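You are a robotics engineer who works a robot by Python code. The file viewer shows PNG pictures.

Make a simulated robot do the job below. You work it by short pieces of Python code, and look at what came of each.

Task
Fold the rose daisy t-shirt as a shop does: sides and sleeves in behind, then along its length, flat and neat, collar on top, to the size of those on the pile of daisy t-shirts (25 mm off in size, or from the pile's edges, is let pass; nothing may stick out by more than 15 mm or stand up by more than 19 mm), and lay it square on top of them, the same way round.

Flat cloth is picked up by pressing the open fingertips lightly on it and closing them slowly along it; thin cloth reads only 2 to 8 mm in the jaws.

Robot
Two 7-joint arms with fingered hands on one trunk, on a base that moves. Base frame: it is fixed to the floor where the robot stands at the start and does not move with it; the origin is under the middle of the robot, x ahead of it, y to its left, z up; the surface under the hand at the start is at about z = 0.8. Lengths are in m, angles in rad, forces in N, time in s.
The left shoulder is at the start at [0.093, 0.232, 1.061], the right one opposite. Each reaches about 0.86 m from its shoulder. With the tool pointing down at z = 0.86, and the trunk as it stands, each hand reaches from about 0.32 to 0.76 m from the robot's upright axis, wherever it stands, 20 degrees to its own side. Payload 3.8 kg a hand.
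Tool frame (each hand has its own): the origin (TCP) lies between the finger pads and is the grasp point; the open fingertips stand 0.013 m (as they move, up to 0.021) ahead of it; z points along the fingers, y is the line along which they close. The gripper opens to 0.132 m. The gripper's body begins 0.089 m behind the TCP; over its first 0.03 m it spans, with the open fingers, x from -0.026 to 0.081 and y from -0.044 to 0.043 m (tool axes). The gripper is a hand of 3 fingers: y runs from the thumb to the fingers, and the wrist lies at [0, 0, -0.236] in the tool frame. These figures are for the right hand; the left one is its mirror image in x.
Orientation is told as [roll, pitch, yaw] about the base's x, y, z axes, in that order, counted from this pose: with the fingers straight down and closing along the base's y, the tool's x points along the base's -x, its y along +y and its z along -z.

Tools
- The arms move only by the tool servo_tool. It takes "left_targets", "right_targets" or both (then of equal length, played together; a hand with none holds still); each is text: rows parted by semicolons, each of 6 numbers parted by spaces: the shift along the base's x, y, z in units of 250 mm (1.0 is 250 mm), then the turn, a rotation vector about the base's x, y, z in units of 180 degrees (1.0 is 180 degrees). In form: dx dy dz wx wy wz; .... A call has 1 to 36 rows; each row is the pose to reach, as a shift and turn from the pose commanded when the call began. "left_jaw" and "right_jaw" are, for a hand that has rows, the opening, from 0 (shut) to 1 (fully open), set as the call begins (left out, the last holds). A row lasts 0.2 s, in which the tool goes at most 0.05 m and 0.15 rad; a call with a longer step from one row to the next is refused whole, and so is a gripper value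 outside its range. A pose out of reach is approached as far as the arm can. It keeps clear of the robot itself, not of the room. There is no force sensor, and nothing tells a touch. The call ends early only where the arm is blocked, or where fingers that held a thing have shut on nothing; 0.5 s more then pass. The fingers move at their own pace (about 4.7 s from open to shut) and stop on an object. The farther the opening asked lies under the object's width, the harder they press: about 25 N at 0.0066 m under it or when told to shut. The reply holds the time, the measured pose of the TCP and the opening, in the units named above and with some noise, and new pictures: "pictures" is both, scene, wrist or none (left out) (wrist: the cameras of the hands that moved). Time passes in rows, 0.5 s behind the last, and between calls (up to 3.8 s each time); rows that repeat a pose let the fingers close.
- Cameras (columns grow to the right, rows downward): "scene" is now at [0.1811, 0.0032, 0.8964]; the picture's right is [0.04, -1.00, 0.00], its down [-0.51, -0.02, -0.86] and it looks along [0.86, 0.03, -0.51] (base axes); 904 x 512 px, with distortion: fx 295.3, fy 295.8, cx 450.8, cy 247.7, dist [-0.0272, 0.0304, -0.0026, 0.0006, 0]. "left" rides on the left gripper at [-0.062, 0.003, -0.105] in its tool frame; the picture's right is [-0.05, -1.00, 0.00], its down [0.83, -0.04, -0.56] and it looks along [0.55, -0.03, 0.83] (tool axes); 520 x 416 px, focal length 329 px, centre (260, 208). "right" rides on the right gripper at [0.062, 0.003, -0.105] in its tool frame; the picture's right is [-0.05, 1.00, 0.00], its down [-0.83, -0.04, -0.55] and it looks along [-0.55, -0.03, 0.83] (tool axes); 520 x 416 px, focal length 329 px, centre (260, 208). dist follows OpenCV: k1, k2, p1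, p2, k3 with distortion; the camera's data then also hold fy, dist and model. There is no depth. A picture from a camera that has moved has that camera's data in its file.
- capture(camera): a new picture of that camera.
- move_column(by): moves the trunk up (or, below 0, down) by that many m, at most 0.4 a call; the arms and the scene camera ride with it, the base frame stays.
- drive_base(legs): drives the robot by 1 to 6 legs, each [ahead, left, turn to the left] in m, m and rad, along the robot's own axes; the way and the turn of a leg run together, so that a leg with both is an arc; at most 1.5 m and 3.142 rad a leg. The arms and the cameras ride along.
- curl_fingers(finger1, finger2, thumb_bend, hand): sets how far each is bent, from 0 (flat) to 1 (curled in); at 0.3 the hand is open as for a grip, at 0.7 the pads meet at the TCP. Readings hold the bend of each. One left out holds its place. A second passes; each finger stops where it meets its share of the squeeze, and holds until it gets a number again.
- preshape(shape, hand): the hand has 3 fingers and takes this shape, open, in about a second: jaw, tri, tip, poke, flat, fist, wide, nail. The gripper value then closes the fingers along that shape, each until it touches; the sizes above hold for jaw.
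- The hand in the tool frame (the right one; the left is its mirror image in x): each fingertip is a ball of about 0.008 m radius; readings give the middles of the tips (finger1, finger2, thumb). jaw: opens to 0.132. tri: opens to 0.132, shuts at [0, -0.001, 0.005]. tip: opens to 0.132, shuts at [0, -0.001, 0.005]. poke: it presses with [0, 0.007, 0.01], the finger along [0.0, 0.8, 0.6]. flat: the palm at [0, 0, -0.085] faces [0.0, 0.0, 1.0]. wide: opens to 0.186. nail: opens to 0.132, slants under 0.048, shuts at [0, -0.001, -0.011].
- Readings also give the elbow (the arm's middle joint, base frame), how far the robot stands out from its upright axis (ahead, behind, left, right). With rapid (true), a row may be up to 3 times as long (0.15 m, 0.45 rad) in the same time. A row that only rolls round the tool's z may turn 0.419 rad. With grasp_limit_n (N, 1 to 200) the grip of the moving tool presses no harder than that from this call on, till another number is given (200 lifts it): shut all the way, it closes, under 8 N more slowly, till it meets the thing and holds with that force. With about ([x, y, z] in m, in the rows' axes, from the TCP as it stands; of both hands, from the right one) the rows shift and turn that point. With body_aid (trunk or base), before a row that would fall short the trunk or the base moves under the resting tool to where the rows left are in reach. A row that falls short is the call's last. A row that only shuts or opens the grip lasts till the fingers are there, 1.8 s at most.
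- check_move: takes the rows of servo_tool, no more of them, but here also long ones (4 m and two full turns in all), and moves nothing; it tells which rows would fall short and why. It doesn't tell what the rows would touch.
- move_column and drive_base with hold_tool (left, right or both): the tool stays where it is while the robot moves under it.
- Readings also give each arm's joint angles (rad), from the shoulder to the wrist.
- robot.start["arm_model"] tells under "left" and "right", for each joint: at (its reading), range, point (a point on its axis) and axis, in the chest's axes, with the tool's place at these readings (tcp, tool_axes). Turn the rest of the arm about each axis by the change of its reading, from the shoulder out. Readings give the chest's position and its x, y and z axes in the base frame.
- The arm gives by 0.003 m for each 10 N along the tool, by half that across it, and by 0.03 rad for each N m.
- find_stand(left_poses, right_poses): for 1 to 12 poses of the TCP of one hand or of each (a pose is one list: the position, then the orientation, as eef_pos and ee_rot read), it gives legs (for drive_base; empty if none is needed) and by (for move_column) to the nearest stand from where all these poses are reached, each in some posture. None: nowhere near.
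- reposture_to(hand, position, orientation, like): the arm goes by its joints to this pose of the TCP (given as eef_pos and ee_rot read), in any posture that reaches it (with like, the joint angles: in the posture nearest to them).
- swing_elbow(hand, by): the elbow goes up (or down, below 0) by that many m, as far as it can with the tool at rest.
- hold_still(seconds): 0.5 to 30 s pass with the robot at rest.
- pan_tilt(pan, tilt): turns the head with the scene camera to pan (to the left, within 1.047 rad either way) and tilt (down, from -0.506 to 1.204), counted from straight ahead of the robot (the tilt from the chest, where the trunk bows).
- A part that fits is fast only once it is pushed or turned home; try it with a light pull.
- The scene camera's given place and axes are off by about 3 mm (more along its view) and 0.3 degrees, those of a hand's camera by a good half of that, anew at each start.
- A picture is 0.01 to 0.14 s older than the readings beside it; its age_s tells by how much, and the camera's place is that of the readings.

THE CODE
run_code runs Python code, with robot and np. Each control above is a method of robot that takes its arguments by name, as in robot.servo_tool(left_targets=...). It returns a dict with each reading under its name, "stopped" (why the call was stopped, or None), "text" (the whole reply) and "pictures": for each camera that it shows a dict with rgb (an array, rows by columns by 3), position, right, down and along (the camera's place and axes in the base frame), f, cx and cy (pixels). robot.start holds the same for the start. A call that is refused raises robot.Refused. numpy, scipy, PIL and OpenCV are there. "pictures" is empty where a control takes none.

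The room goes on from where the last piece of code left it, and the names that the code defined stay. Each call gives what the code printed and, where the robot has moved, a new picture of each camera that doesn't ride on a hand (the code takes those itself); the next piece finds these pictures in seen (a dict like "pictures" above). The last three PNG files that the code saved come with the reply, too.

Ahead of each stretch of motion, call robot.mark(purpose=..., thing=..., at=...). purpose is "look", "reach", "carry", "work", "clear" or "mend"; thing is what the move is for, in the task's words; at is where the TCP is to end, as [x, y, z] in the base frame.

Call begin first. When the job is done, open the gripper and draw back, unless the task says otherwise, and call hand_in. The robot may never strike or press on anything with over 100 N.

Request:
begin()

```text
The code runs in /workdir/runs/start0.
time_s: 0.0
left_eef_pos: [0.372, 0.0423, 1.0386]
left_ee_rot: [-0.002, 0.003, 0.007]
left_width: 0.132
left_shape: jaw
left_bend: [0.3, 0.3, 0.3]
left_fingertips: [[-0.0128, 0.0745, 0.0049], [0.0124, 0.0731, 0.005], [0.0, -0.0748, 0.0036]]
left_joint angles: [2.499, 0.965, -1.225, 1.937, -0.99, 1.714, 0.037]
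left_elbow: [0.3571, 0.3351, 1.2159]
right_eef_pos: [0.3728, -0.3071, 1.0597]
right_ee_rot: [0.003, -0.002, 0.004]
right_width: 0.132
right_shape: jaw
right_bend: [0.3, 0.3, 0.3]
right_fingertips: [[0.0118, 0.074, 0.0051], [-0.0114, 0.0736, 0.0046], [0.0006, -0.0742, 0.0036]]
right_joint angles: [0.452, 2.215, 0.579, 1.925, 2.313, -1.731, -0.819]
right_elbow: [0.1461, -0.4911, 1.2278]
trunk travel left (down, up): [-0.347, 0.135]
robot x, y, heading: [-0.0008, 0.0024, 0.003]
stands out: [0.46, 0.28, 0.39, 0.57]
chest position: [0.0473, -0.0, 1.0458]
chest axes: [[0.8717, 0.0, -0.49], [0.0, 1.0, 0.0], [0.49, 0.0, 0.8717]]
head pan, tilt: [0.035, 0.531]
at 0 s; pictures: scene
```

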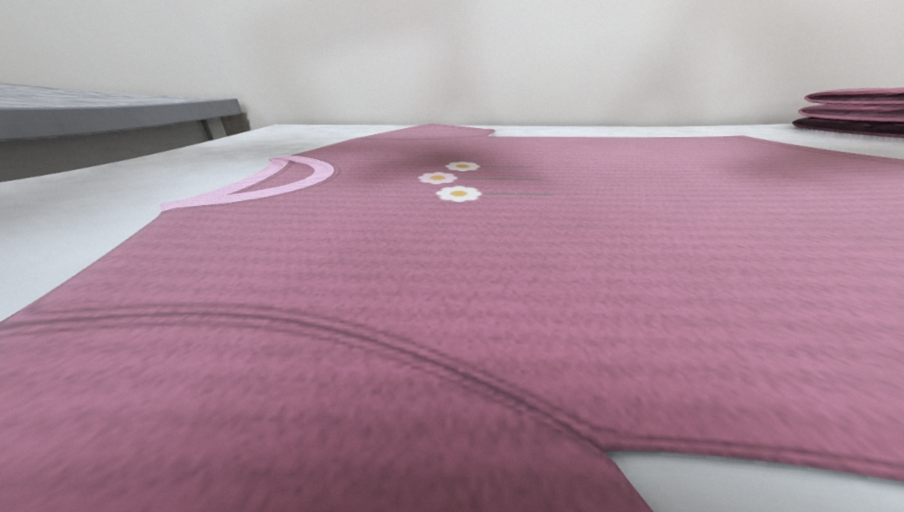

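```python
from PIL import Image
import json
print({k:v for k,v in robot.start.items() if k not in('pictures','text')})
print(robot.start['text'])
pics={}
for c in ['left','right','scene']:
    r=robot.capture(camera=c)
    p=r['pictures'][c]; pics[c]=p
    print(c,{k:v for k,v in p.items() if k!='rgb'})
    Image.fromarray(p['rgb']).resize((p['rgb'].shape[1]*2,p['rgb'].shape[0]*2),Image.LANCZOS).save(f'{c}0.png')
```

```text
{'stopped': None, 'time_s': 0.0, 'left_eef_pos': [0.372, 0.0423, 1.0386], 'left_ee_rot': [-0.002, 0.003, 0.007], 'left_width': 0.132, 'left_shape': 'jaw', 'left_bend': [0.3, 0.3, 0.3], 'left_fingertips': [[-0.0128, 0.0745, 0.0049], [0.0124, 0.0731, 0.005], [0.0, -0.0748, 0.0036]], 'left_joint angles': [2.499, 0.965, -1.225, 1.937, -0.99, 1.714, 0.037], 'left_elbow': [0.3571, 0.3351, 1.2159], 'right_eef_pos': [0.3728, -0.3071, 1.0597], 'right_ee_rot': [0.003, -0.002, 0.004], 'right_width': 0.132, 'right_shape': 'jaw', 'right_bend': [0.3, 0.3, 0.3], 'right_fingertips': [[0.0118, 0.074, 0.0051], [-0.0114, 0.0736, 0.0046], [0.0006, -0.0742, 0.0036]], 'right_joint angles': [0.452, 2.215, 0.579, 1.925, 2.313, -1.731, -0.819], 'right_elbow': [0.1461, -0.4911, 1.2278], 'trunk travel left (down, up)': [-0.347, 0.135], 'robot x, y, heading': [-0.0008, 0.0024, 0.003], 'stands out': [0.46, 0.28, 0.39, 0.57], 'chest position': [0.0473, -0.0, 1.0458], 'chest axes': [[0.8717, 0.0, -0.49], [0.0, 1.0, 0.0], [0.49, 0.0, 0.8717]], 'head pan, tilt': [0.035, 0.531], 'arm_model': {'left': {'at': [2.49949, 0.96552, -1.22609, 1.93749, -0.99013, 1.71339, 0.03718], 'range': [[-1.15192, 2.96706], [-0.40143, 2.56563], [-2.56563, 2.56563], [0.03491, 2.51327], [-2.86234, 2.86234], [-2.00713, 2.00713], [-3.00197, 3.00197]], 'point': [[0.02, 0.1739, 0.0], [0.0322, 0.2321, 0.0351],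 [0.0778, 0.2711, 0.1109], [0.1864, 0.3355, 0.3003], [0.191, 0.2428, 0.3369], [0.1715, 0.0426, 0.3592], [0.1983, 0.0426, 0.3112]], 'axis': [[0.0, -0.9553, -0.2955], [-0.8008, -0.177, 0.5722], [-0.4711, -0.4037, -0.7843], [0.8787, -0.1368, -0.4574], [0.0966, 0.9892, -0.1102], [0.8729, -0.031, 0.4869], [-0.4871, 0.0012, 0.8734]], 'slides': [False, False, False, False, False, False, False], 'tcp': [0.2866, 0.0423, 0.1528], 'tool_axes': [[-0.8733, -0.0062, -0.4871], [-0.0048, 1.0, -0.0041], [0.4871, -0.0012, -0.8734]]}, 'right': {'at': [0.45152, 2.21482, 0.57962, 1.92562, 2.31274, -1.73189, -0.81908], 'range': [[-1.15192, 2.96706], [-0.40143, 2.56563], [-2.56563, 2.56563], [0.03491, 2.51327], [-2.86234, 2.86234], [-2.00713, 2.00713], [-3.00197, 3.00197]], 'point': [[0.02, -0.1739, 0.0], [0.0289, -0.2423, 0.002], [0.0147, -0.3206, 0.0569], [-0.0029, -0.4909, 0.2069], [0.0504, -0.4446, 0.2773], [0.1609, -0.3077, 0.3773], [0.1879, -0.3075, 0.3294]], 'axis': [[0.0, -0.9553, 0.2955], [-0.8998, -0.129, -0.4169], [-0.1472, -0.8097, 0.5681], [-0.8366, 0.4083, 0.3653], [0.546, 0.6765, 0.4942], [0.5986, -0.7277, 0.3348], [0.4909, 0.0031, -0.8712]], 'slides': [False, False, False, False, False, False, False], 'tcp': [0.2769, -0.307, 0.1714], 'tool_axes': [[-0.8712, -0.004, -0.4909], [-0.005, 1.0, 0.0007], [0.4909, 0.0031, -0.8712]]}}}
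time_s: 0.0
left_eef_pos: [0.372, 0.0423, 1.0386]
left_ee_rot: [-0.002, 0.003, 0.007]
left_width: 0.132
left_shape: jaw
left_bend: [0.3, 0.3, 0.3]
left_fingertips: [[-0.0128, 0.0745, 0.0049], [0.0124, 0.0731, 0.005], [0.0, -0.0748, 0.0036]]
left_joint angles: [2.499, 0.965, -1.225, 1.937, -0.99, 1.714, 0.037]
left_elbow: [0.3571, 0.3351, 1.2159]
right_eef_pos: [0.3728, -0.3071, 1.0597]
right_ee_rot: [0.003, -0.002, 0.004]
right_width: 0.132
right_shape: jaw
right_bend: [0.3, 0.3, 0.3]
right_fingertips: [[0.0118, 0.074, 0.0051], [-0.0114, 0.0736, 0.0046], [0.0006, -0.0742, 0.0036]]
right_joint angles: [0.452, 2.215, 0.579, 1.925, 2.313, -1.731, -0.819]
right_elbow: [0.1461, -0.4911, 1.2278]
trunk travel left (down, up): [-0.347, 0.135]
robot x, y, heading: [-0.0008, 0.0024, 0.003]
stands out: [0.46, 0.28, 0.39, 0.57]
chest position: [0.0473, -0.0, 1.0458]
chest axes: [[0.8717, 0.0, -0.49], [0.0, 1.0, 0.0], [0.49, 0.0, 0.8717]]
head pan, tilt: [0.035, 0.531]
left {'position': array([0.4333, 0.0461, 1.1426]), 'right': array([ 5.900e-02, -9.982e-01, -3.000e-04]), 'down': array([-0.8288, -0.0491,  0.5573]), 'along': array([-0.5564, -0.0327, -0.8302]), 'f': 329.2, 'cx': 260.0, 'cy': 208.0, 'age_s': 0.037}
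right {'position': array([ 0.3098, -0.3042,  1.1633]), 'right': array([0.047 , 0.9988, 0.0046]), 'down': array([ 0.8298, -0.0416,  0.5564]), 'along': array([ 0.556 , -0.0223, -0.8308]), 'f': 329.2, 'cx': 260.0, 'cy': 208.0, 'age_s': 0.045}
scene {'position': array([0.1811, 0.0032, 0.8964]), 'right': array([ 0.0356, -0.9994,  0.    ]), 'down': array([-0.5063, -0.0181, -0.8622]), 'along': array([ 0.8616,  0.0307, -0.5066]), 'f': 295.3, 'cx': 450.8, 'cy': 247.7, 'fy': 295.8, 'dist': array([-0.0272,  0.0304, -0.0026,  0.0006,  0.    ]), 'model': 'radial', 'age_s': 0.018}
at 0 s; pictures: left0.png, right0.png, scene0.png
```

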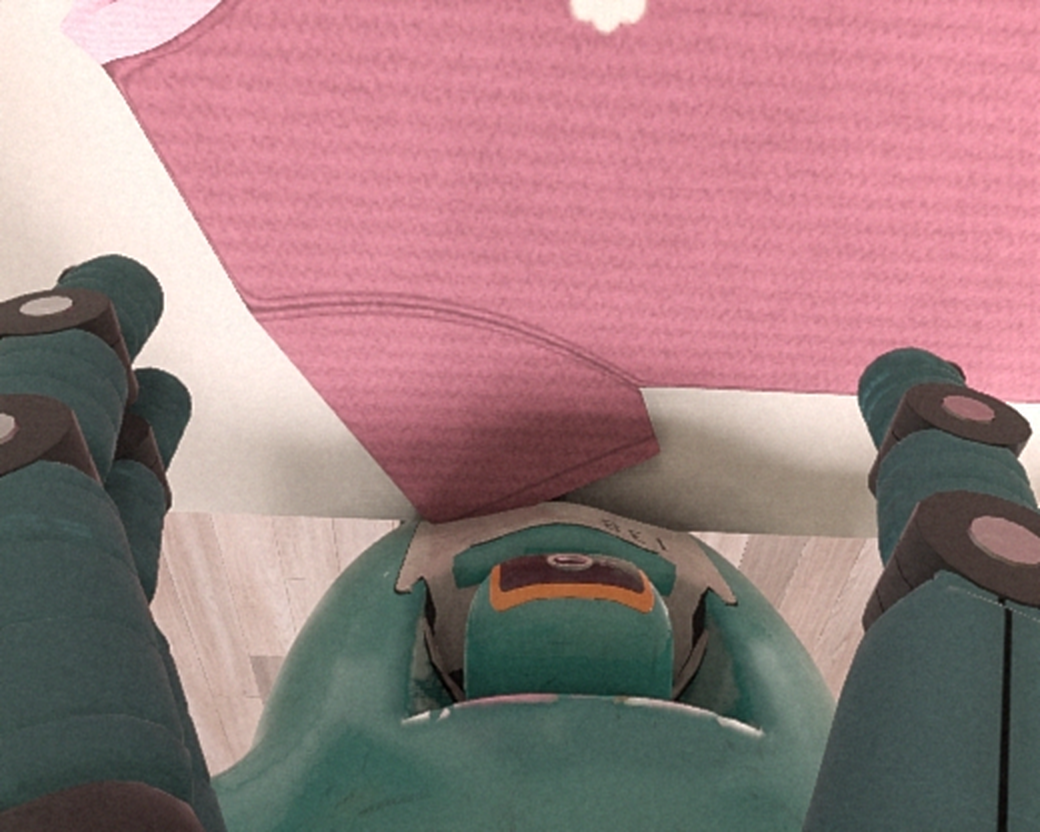

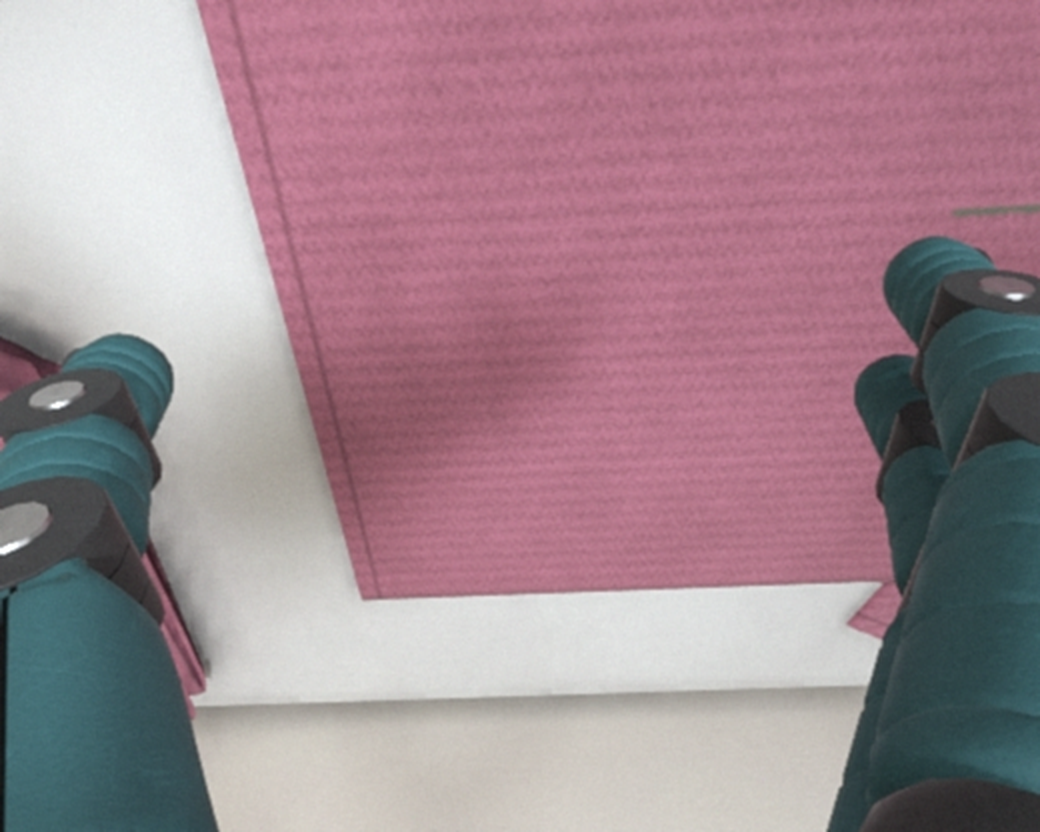

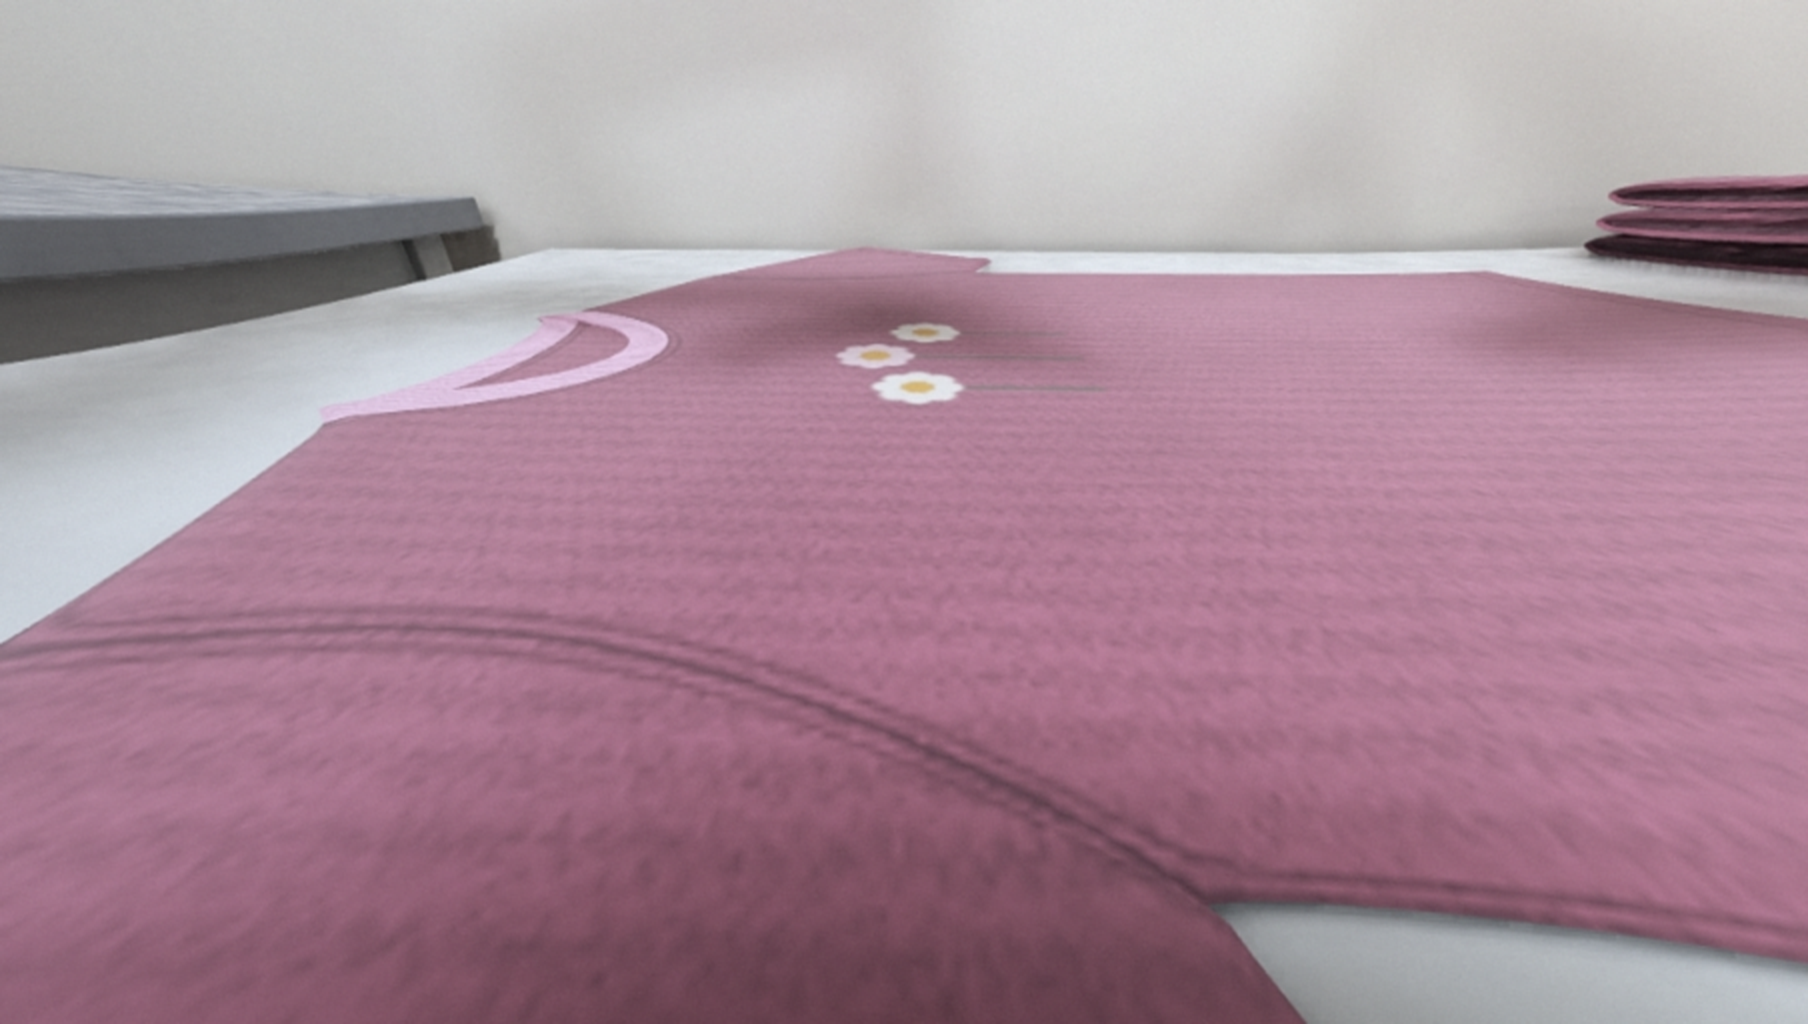

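```python
import cv2
from PIL import ImageDraw
def proj(p,P):
    P=np.asarray(P,float); d=P-p['position']
    z=d@p['along']; x=(d@p['right'])/z; y=(d@p['down'])/z
    if 'dist' in p:
        k1,k2,p1,p2,k3=p['dist']; r2=x*x+y*y
        rad=1+k1*r2+k2*r2**2+k3*r2**3
        x,y=x*rad+2*p1*x*y+p2*(r2+2*x*x), y*rad+p1*(r2+2*y*y)+2*p2*x*y
    u=p['f']*x+p['cx']; v=p.get('fy',p['f'])*y+p['cy']
    u=np.where(z>0.005,u,-1e4)
    return np.stack([u,v],-1)
def ray(p,u,v):
    x=(u-p['cx'])/p['f']; y=(v-p['cy'])/p.get('fy',p['f'])
    if 'dist' in p:
        K=np.array([[p['f'],0,p['cx']],[0,p.get('fy',p['f']),p['cy']],[0,0,1]])
        x,y=cv2.undistortPoints(np.array([[[u,v]]],float),K,np.array(p['dist'],float))[0,0]
    d=p['along']+x*p['right']+y*p['down']
    return d/np.linalg.norm(d)
def hit(p,u,v,z=0.8):
    d=ray(p,u,v); t=(z-p['position'][2])/d[2]
    return p['position']+t*d
def tri(obs):
    A=np.zeros((3,3));b=np.zeros(3)
    for p,u,v in obs:
        d=ray(p,u,v); M=np.eye(3)-np.outer(d,d); A+=M; b+=M@p['position']
    X=np.linalg.solve(A,b)
    return X,[np.linalg.norm((np.eye(3)-np.outer(ray(p,u,v),ray(p,u,v)))@(X-p['position'])).round(4) for p,u,v in obs]
def ortho(p,z=0.8,xr=(0.1,0.9),yr=(-0.9,0.4),res=0.001,grid=0.05):
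    xs=np.arange(xr[1],xr[0],-res); ys=np.arange(yr[1],yr[0],-res)
    X,Y=np.meshgrid(xs,ys,indexing='ij')
    uv=proj(p,np.stack([X,Y,np.full_like(X,z)],-1)).astype(np.float32)
    im=cv2.remap(p['rgb'],uv[...,0],uv[...,1],cv2.INTER_CUBIC)
    return gridded(im,xr,yr,res,grid) if grid else im
def gridded(im,xr,yr,res,grid=0.05):
    I=Image.fromarray(im).convert('RGBA'); O=Image.new('RGBA',I.size,(0,0,0,0)); D=ImageDraw.Draw(O)
    for x in np.arange(np.ceil(xr[0]/grid)*grid,xr[1],grid):
        r=(xr[1]-x)/res; D.line([(0,r),(I.size[0],r)],fill=(0,90,255,70)); D.text((2,r),f'{x:.2f}',fill=(0,0,255,255))
    for y in np.arange(np.ceil(yr[0]/grid)*grid,yr[1],grid):
        c=(yr[1]-y)/res; D.line([(c,0),(c,I.size[1])],fill=(0,90,255,70)); D.text((c+2,2),f'{y:.2f}',fill=(0,0,255,255))
    return np.array(Image.alpha_composite(I,O).convert('RGB'))
def save(a,n,s=1):
    I=Image.fromarray(a)
    if s!=1: I=I.resize((int(I.size[0]*s),int(I.size[1]*s)),Image.LANCZOS)
    I.save(n)
for c in pics: save(ortho(pics[c]),f'o_{c}.png')
# armpit near
print(tri([(pics['left'],640/2,387/2),(pics['scene'],1213/2,905/2)]))
print(tri([(pics['right'],363/2,600/2),(pics['scene'],1490/2,271/2)]))
print(tri([(pics['left'],105/2,65/2),(pics['scene'],324/2,422/2)]))
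```

```text
(array([ 0.22774135, -0.04072921,  0.79828617]), [np.float64(0.0012), np.float64(0.0012)])
(array([ 0.70788703, -0.44909208,  0.8101099 ]), [np.float64(0.0064), np.float64(0.0064)])
(array([0.3867092 , 0.23496383, 0.80308081]), [np.float64(0.0014), np.float64(0.0014)])
at 0 s; pictures: o_left.png, o_right.png, o_scene.png
```

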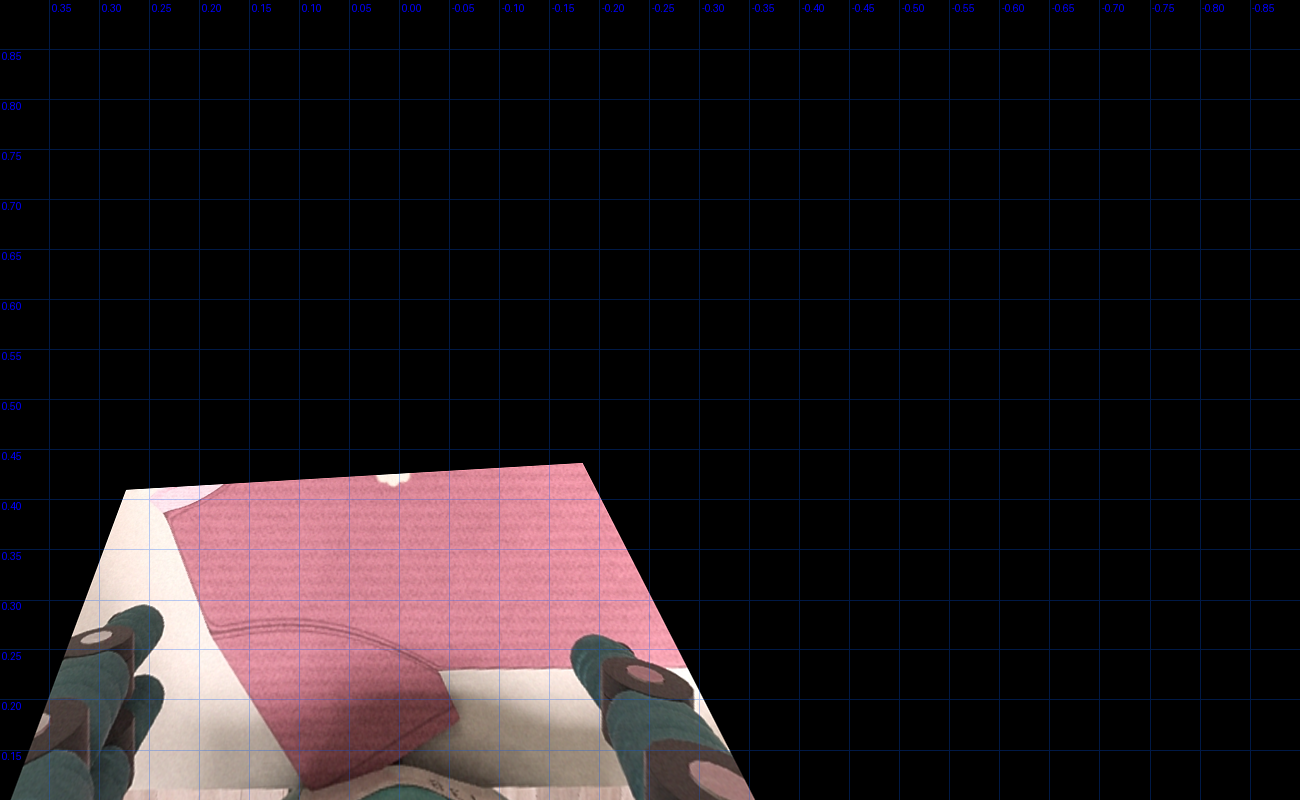

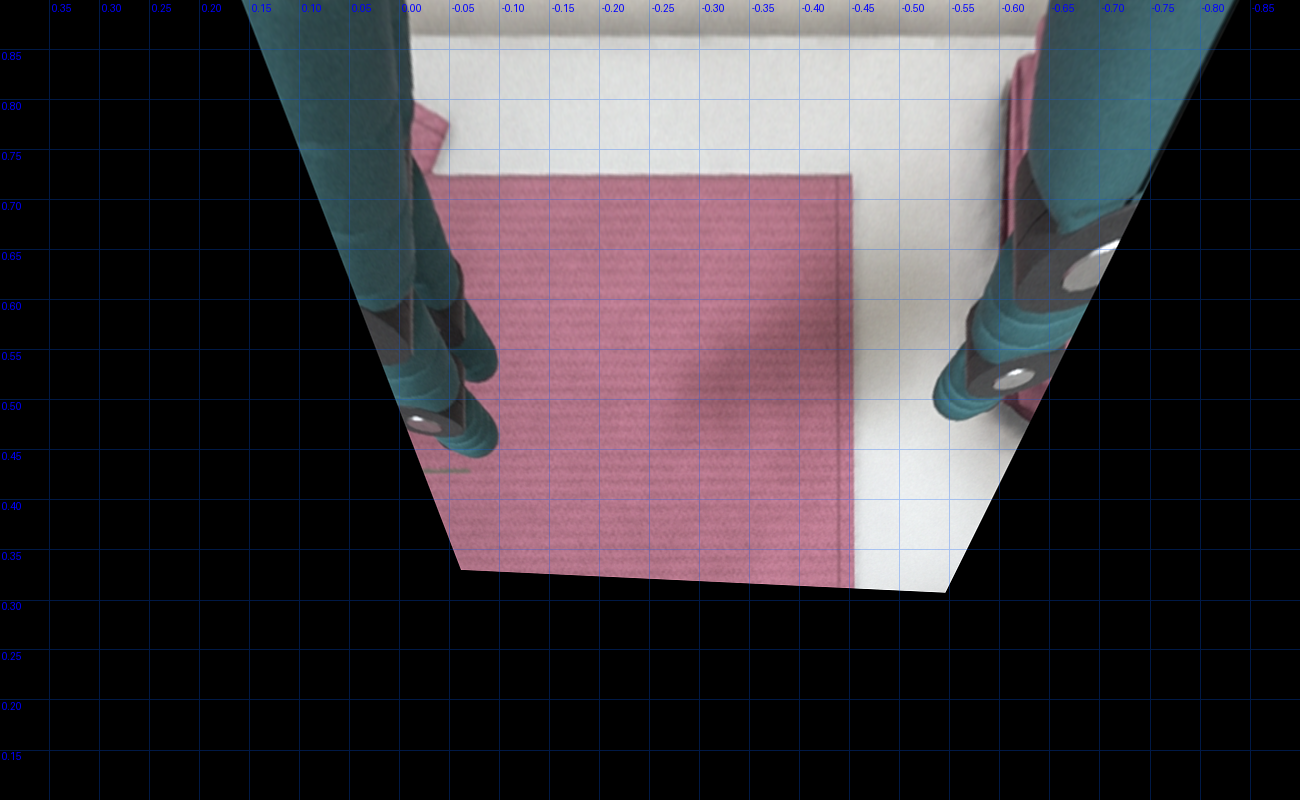

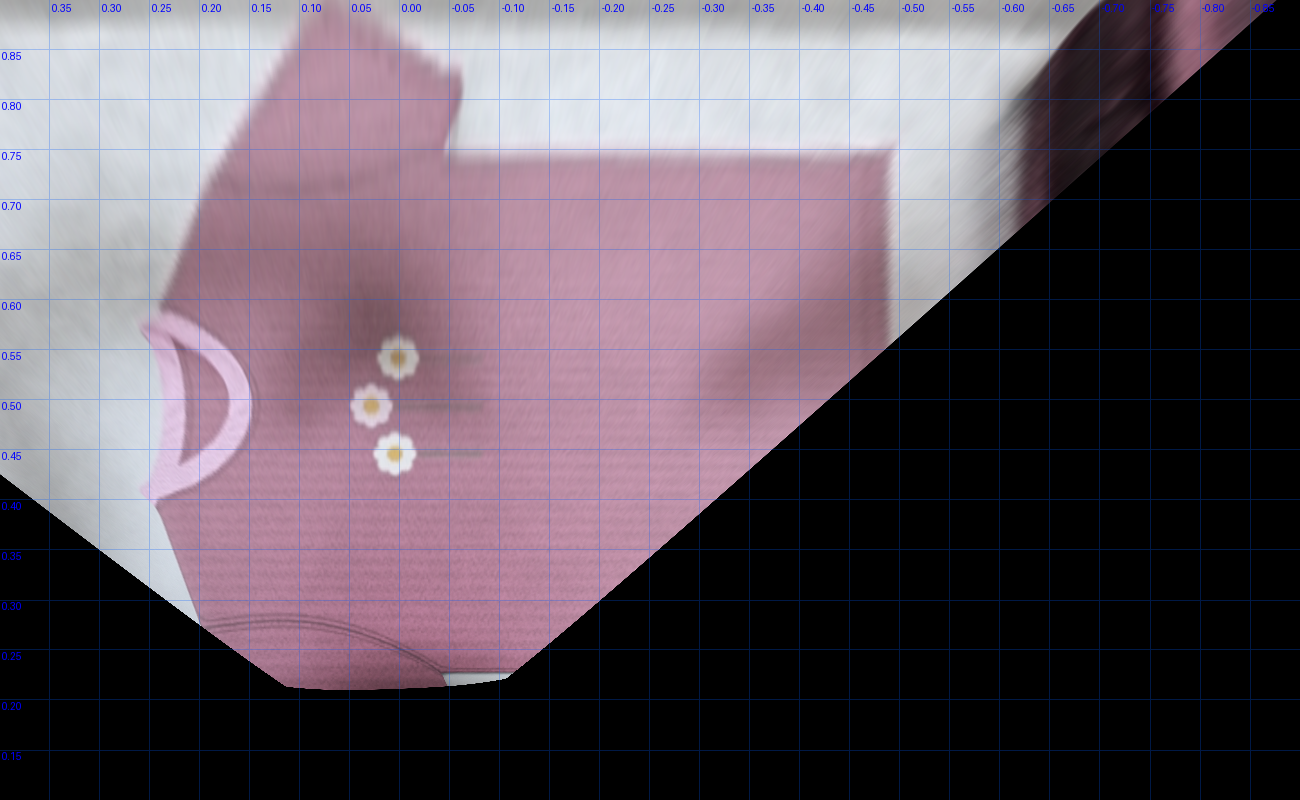

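```python
robot.mark(purpose="look",thing="pile of daisy t-shirts",at=[0.373,-0.307,1.19])
r=robot.move_column(by=0.135)
print(r['text'])
r=robot.pan_tilt(pan=-0.75,tilt=0.55)
print(r['text'])
pics1={}
for c in ['left','right','scene']:
    p=robot.capture(camera=c)['pictures'][c]; pics1[c]=p
    print(c,{k:v for k,v in p.items() if k!='rgb'})
    save(p['rgb'],f'{c}1.png',2)
```

```text
time_s: 2.2
left_eef_pos: [0.3744, 0.0424, 1.1712]
left_ee_rot: [0.002, 0.01, 0.007]
left_width: 0.132
left_shape: jaw
left_bend: [0.3, 0.3, 0.3]
left_fingertips: [[-0.0128, 0.0745, 0.0049], [0.0124, 0.0731, 0.005], [0.0, -0.0748, 0.0036]]
left_joint angles: [1.904, 0.771, -1.025, 1.724, -1.185, 1.864, -0.096]
left_elbow: [0.3179, 0.32, 1.312]
right_eef_pos: [0.3751, -0.307, 1.1922]
right_ee_rot: [0.005, 0.005, 0.004]
right_width: 0.132
right_shape: jaw
right_bend: [0.3, 0.3, 0.3]
right_fingertips: [[0.0118, 0.074, 0.0051], [-0.0114, 0.0736, 0.0046], [0.0006, -0.0742, 0.0036]]
right_joint angles: [-0.257, 2.478, 0.628, 1.693, 2.419, -1.517, -1.084]
right_elbow: [0.102, -0.431, 1.4231]
trunk travel left (down, up): [-0.482, 0.0]
robot x, y, heading: [-0.0007, 0.0024, 0.003]
stands out: [0.46, 0.28, 0.38, 0.51]
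chest position: [-0.0158, -0.0, 1.183]
chest axes: [[0.9921, 0.0001, -0.1258], [-0.0001, 1.0, 0.0002], [0.1258, -0.0002, 0.9921]]
head pan, tilt: [0.035, 0.531]
time_s: 3.7
left_eef_pos: [0.3722, 0.0422, 1.173]
left_ee_rot: [0.002, 0.003, 0.006]
left_width: 0.132
left_shape: jaw
left_bend: [0.3, 0.3, 0.3]
left_fingertips: [[-0.0128, 0.0745, 0.0049], [0.0124, 0.0731, 0.005], [0.0, -0.0748, 0.0036]]
left_joint angles: [1.908, 0.771, -1.025, 1.728, -1.185, 1.862, -0.094]
left_elbow: [0.3169, 0.3199, 1.313]
right_eef_pos: [0.3731, -0.307, 1.1939]
right_ee_rot: [0.005, 0.0, 0.004]
right_width: 0.132
right_shape: jaw
right_bend: [0.3, 0.3, 0.3]
right_fingertips: [[0.0118, 0.074, 0.0051], [-0.0114, 0.0736, 0.0046], [0.0006, -0.0742, 0.0036]]
right_joint angles: [-0.251, 2.475, 0.628, 1.696, 2.417, -1.517, -1.082]
right_elbow: [0.101, -0.432, 1.423]
trunk travel left (down, up): [-0.482, 0.0]
robot x, y, heading: [-0.0008, 0.0024, 0.003]
stands out: [0.46, 0.28, 0.38, 0.51]
chest position: [-0.0174, 0.0001, 1.1832]
chest axes: [[0.9923, 0.0, -0.124], [0.0, 1.0, 0.0], [0.124, 0.0, 0.9923]]
head pan, tilt: [-0.749, 0.55]
left {'position': array([0.4337, 0.0457, 1.2768]), 'right': array([ 0.0591, -0.9982, -0.0025]), 'down': array([-0.8283, -0.0503,  0.558 ]), 'along': array([-0.5573, -0.0309, -0.8297]), 'f': 329.2, 'cx': 260.0, 'cy': 208.0, 'age_s': 0.043}
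right {'position': array([ 0.3101, -0.3046,  1.2977]), 'right': array([0.0469, 0.9988, 0.0067]), 'down': array([ 0.8299, -0.0427,  0.5562]), 'along': array([ 0.5559, -0.0206, -0.831 ]), 'f': 329.2, 'cx': 260.0, 'cy': 208.0, 'age_s': 0.018}
scene {'position': array([ 0.174 , -0.0611,  1.0652]), 'right': array([-0.6801, -0.7331,  0.    ]), 'down': array([-0.3836,  0.3558, -0.8522]), 'along': array([ 0.6248, -0.5796, -0.5232]), 'f': 295.3, 'cx': 450.8, 'cy': 247.7, 'fy': 295.8, 'dist': array([-0.0272,  0.0304, -0.0026,  0.0006,  0.    ]), 'model': 'radial', 'age_s': 0.025}
at 4 s; pictures: scene, left1.png, right1.png, scene1.png
```

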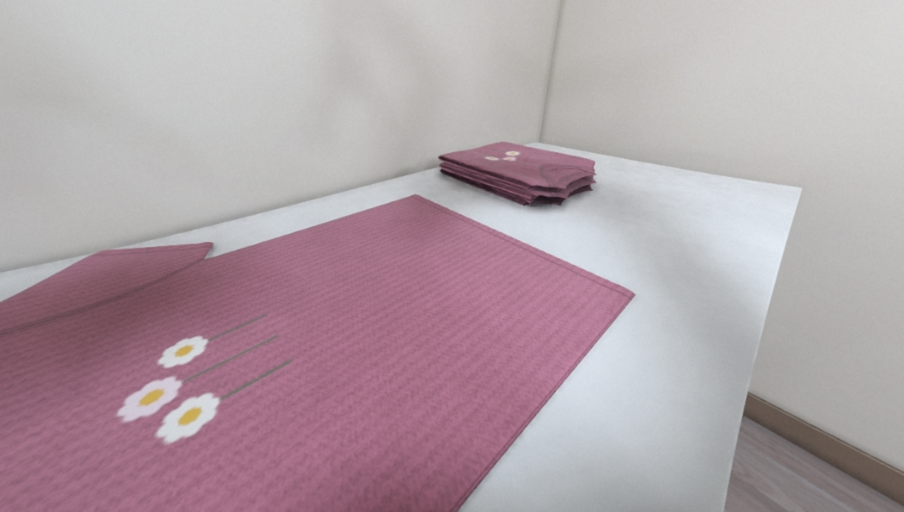

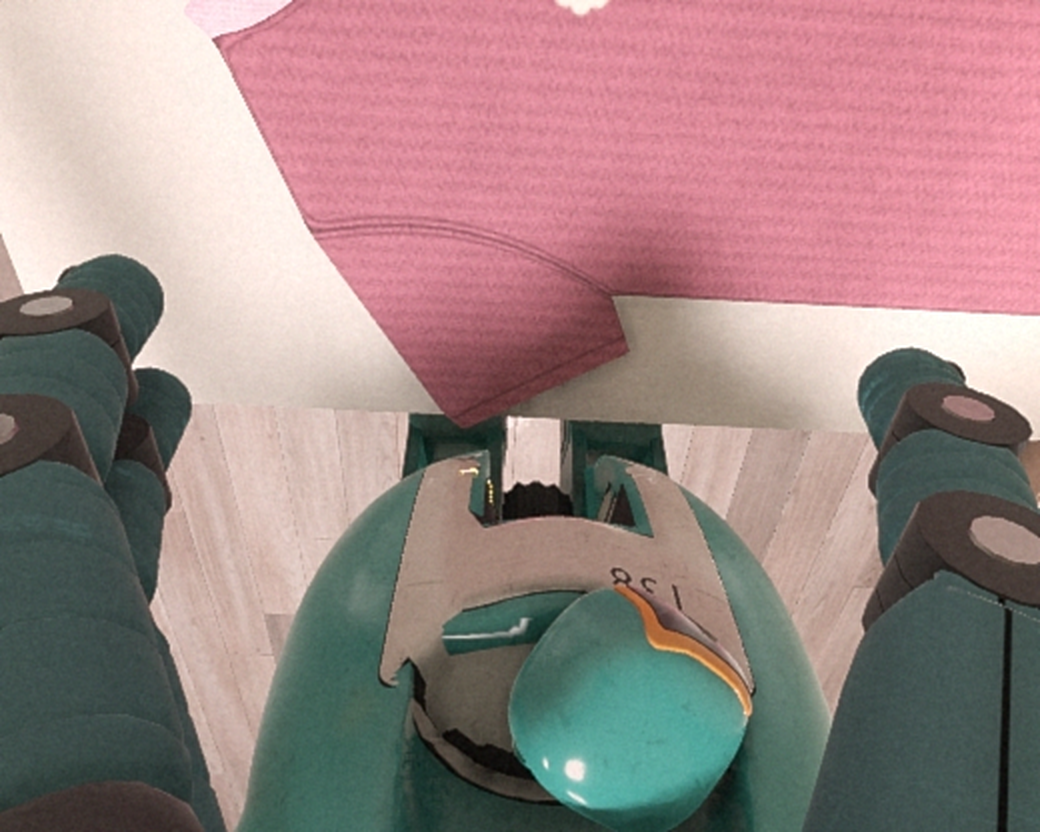

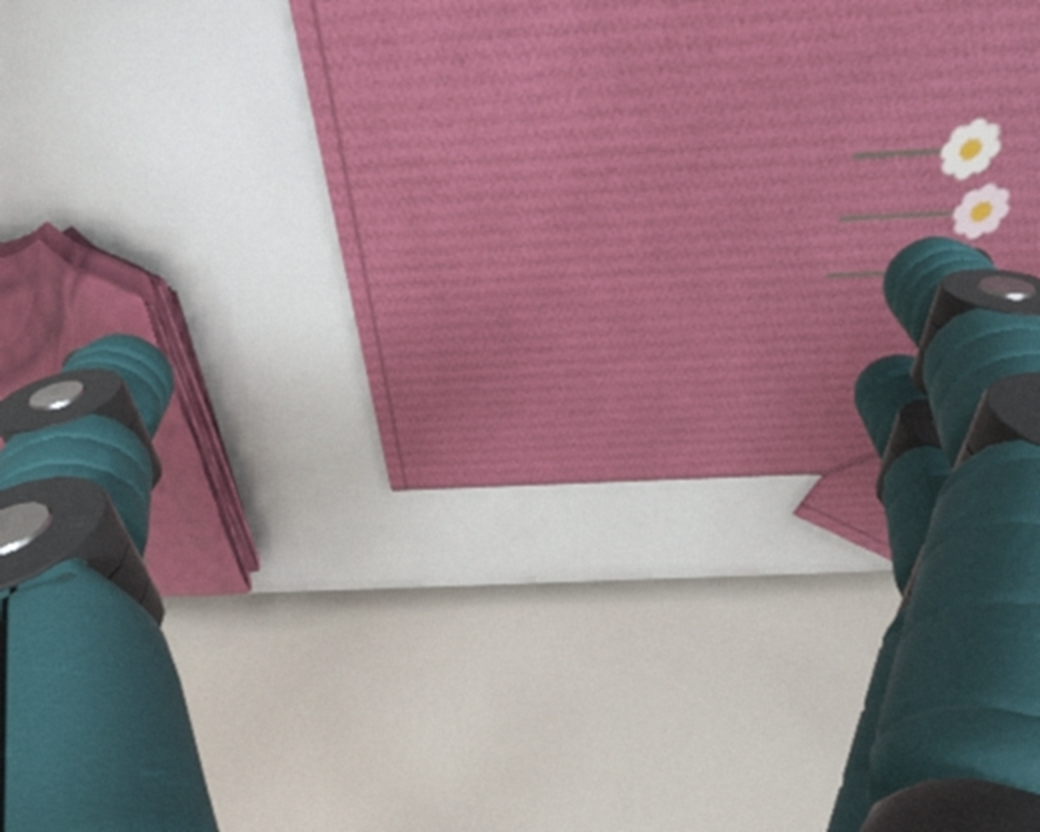

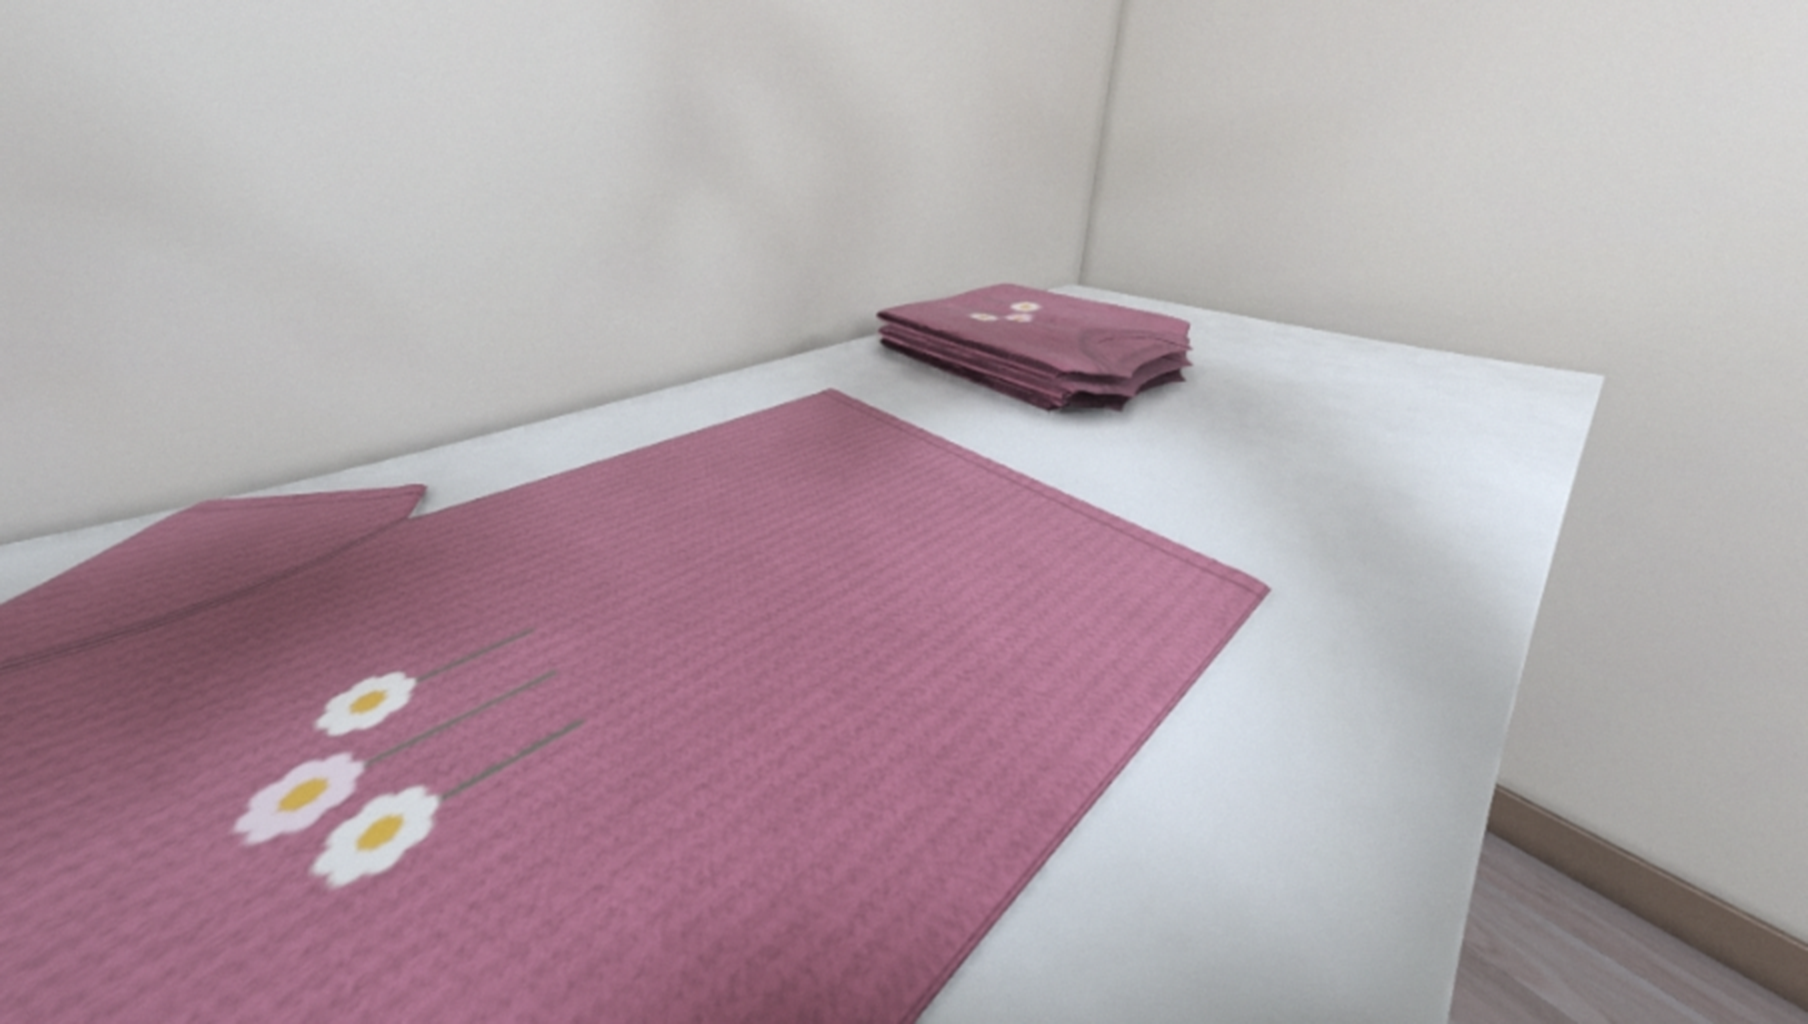

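```python
def avgcap(c,n=6):
    ps=[robot.capture(camera=c)['pictures'][c] for i in range(n)]
    p=dict(ps[-1]); p['rgb']=np.mean([q['rgb'].astype(float) for q in ps],0).round().astype(np.uint8)
    return p
def crop(p,u0,v0,u1,v1,s,n,step=10):
    a=p['rgb'][v0:v1,u0:u1]
    I=Image.fromarray(a).resize(((u1-u0)*s,(v1-v0)*s),Image.BICUBIC); D=ImageDraw.Draw(I)
    for u in range((u0//step+1)*step,u1,step):
        x=(u-u0+.5)*s; D.line([(x,0),(x,6)],fill=(0,0,255)); D.text((x-8,7),str(u),fill=(0,0,255))
    for v in range((v0//step+1)*step,v1,step):
        y=(v-v0+.5)*s; D.line([(0,y),(6,y)],fill=(0,0,255)); D.text((8,y-5),str(v),fill=(0,0,255))
    I.save(n)
for c in ['left','right','scene']: pics1[c]=avgcap(c)
crop(pics1['scene'],425,125,615,220,8,'a.png')
crop(pics1['right'],0,100,150,310,5,'b.png')
save(ortho(pics1['scene'],xr=(0.0,1.0),yr=(-1.3,0.3)),'c.png')
print(robot.capture(camera='scene')['time_s'])
```

```text
Traceback (most recent call last):
  File "code4", line 18, in <module>
    print(robot.capture(camera='scene')['time_s'])
          ~~~~~~~~~~~~~~~~~~~~~~~~~~~~~^^^^^^^^^^
KeyError: 'time_s'
at 4 s; pictures: a.png, b.png, c.png
```

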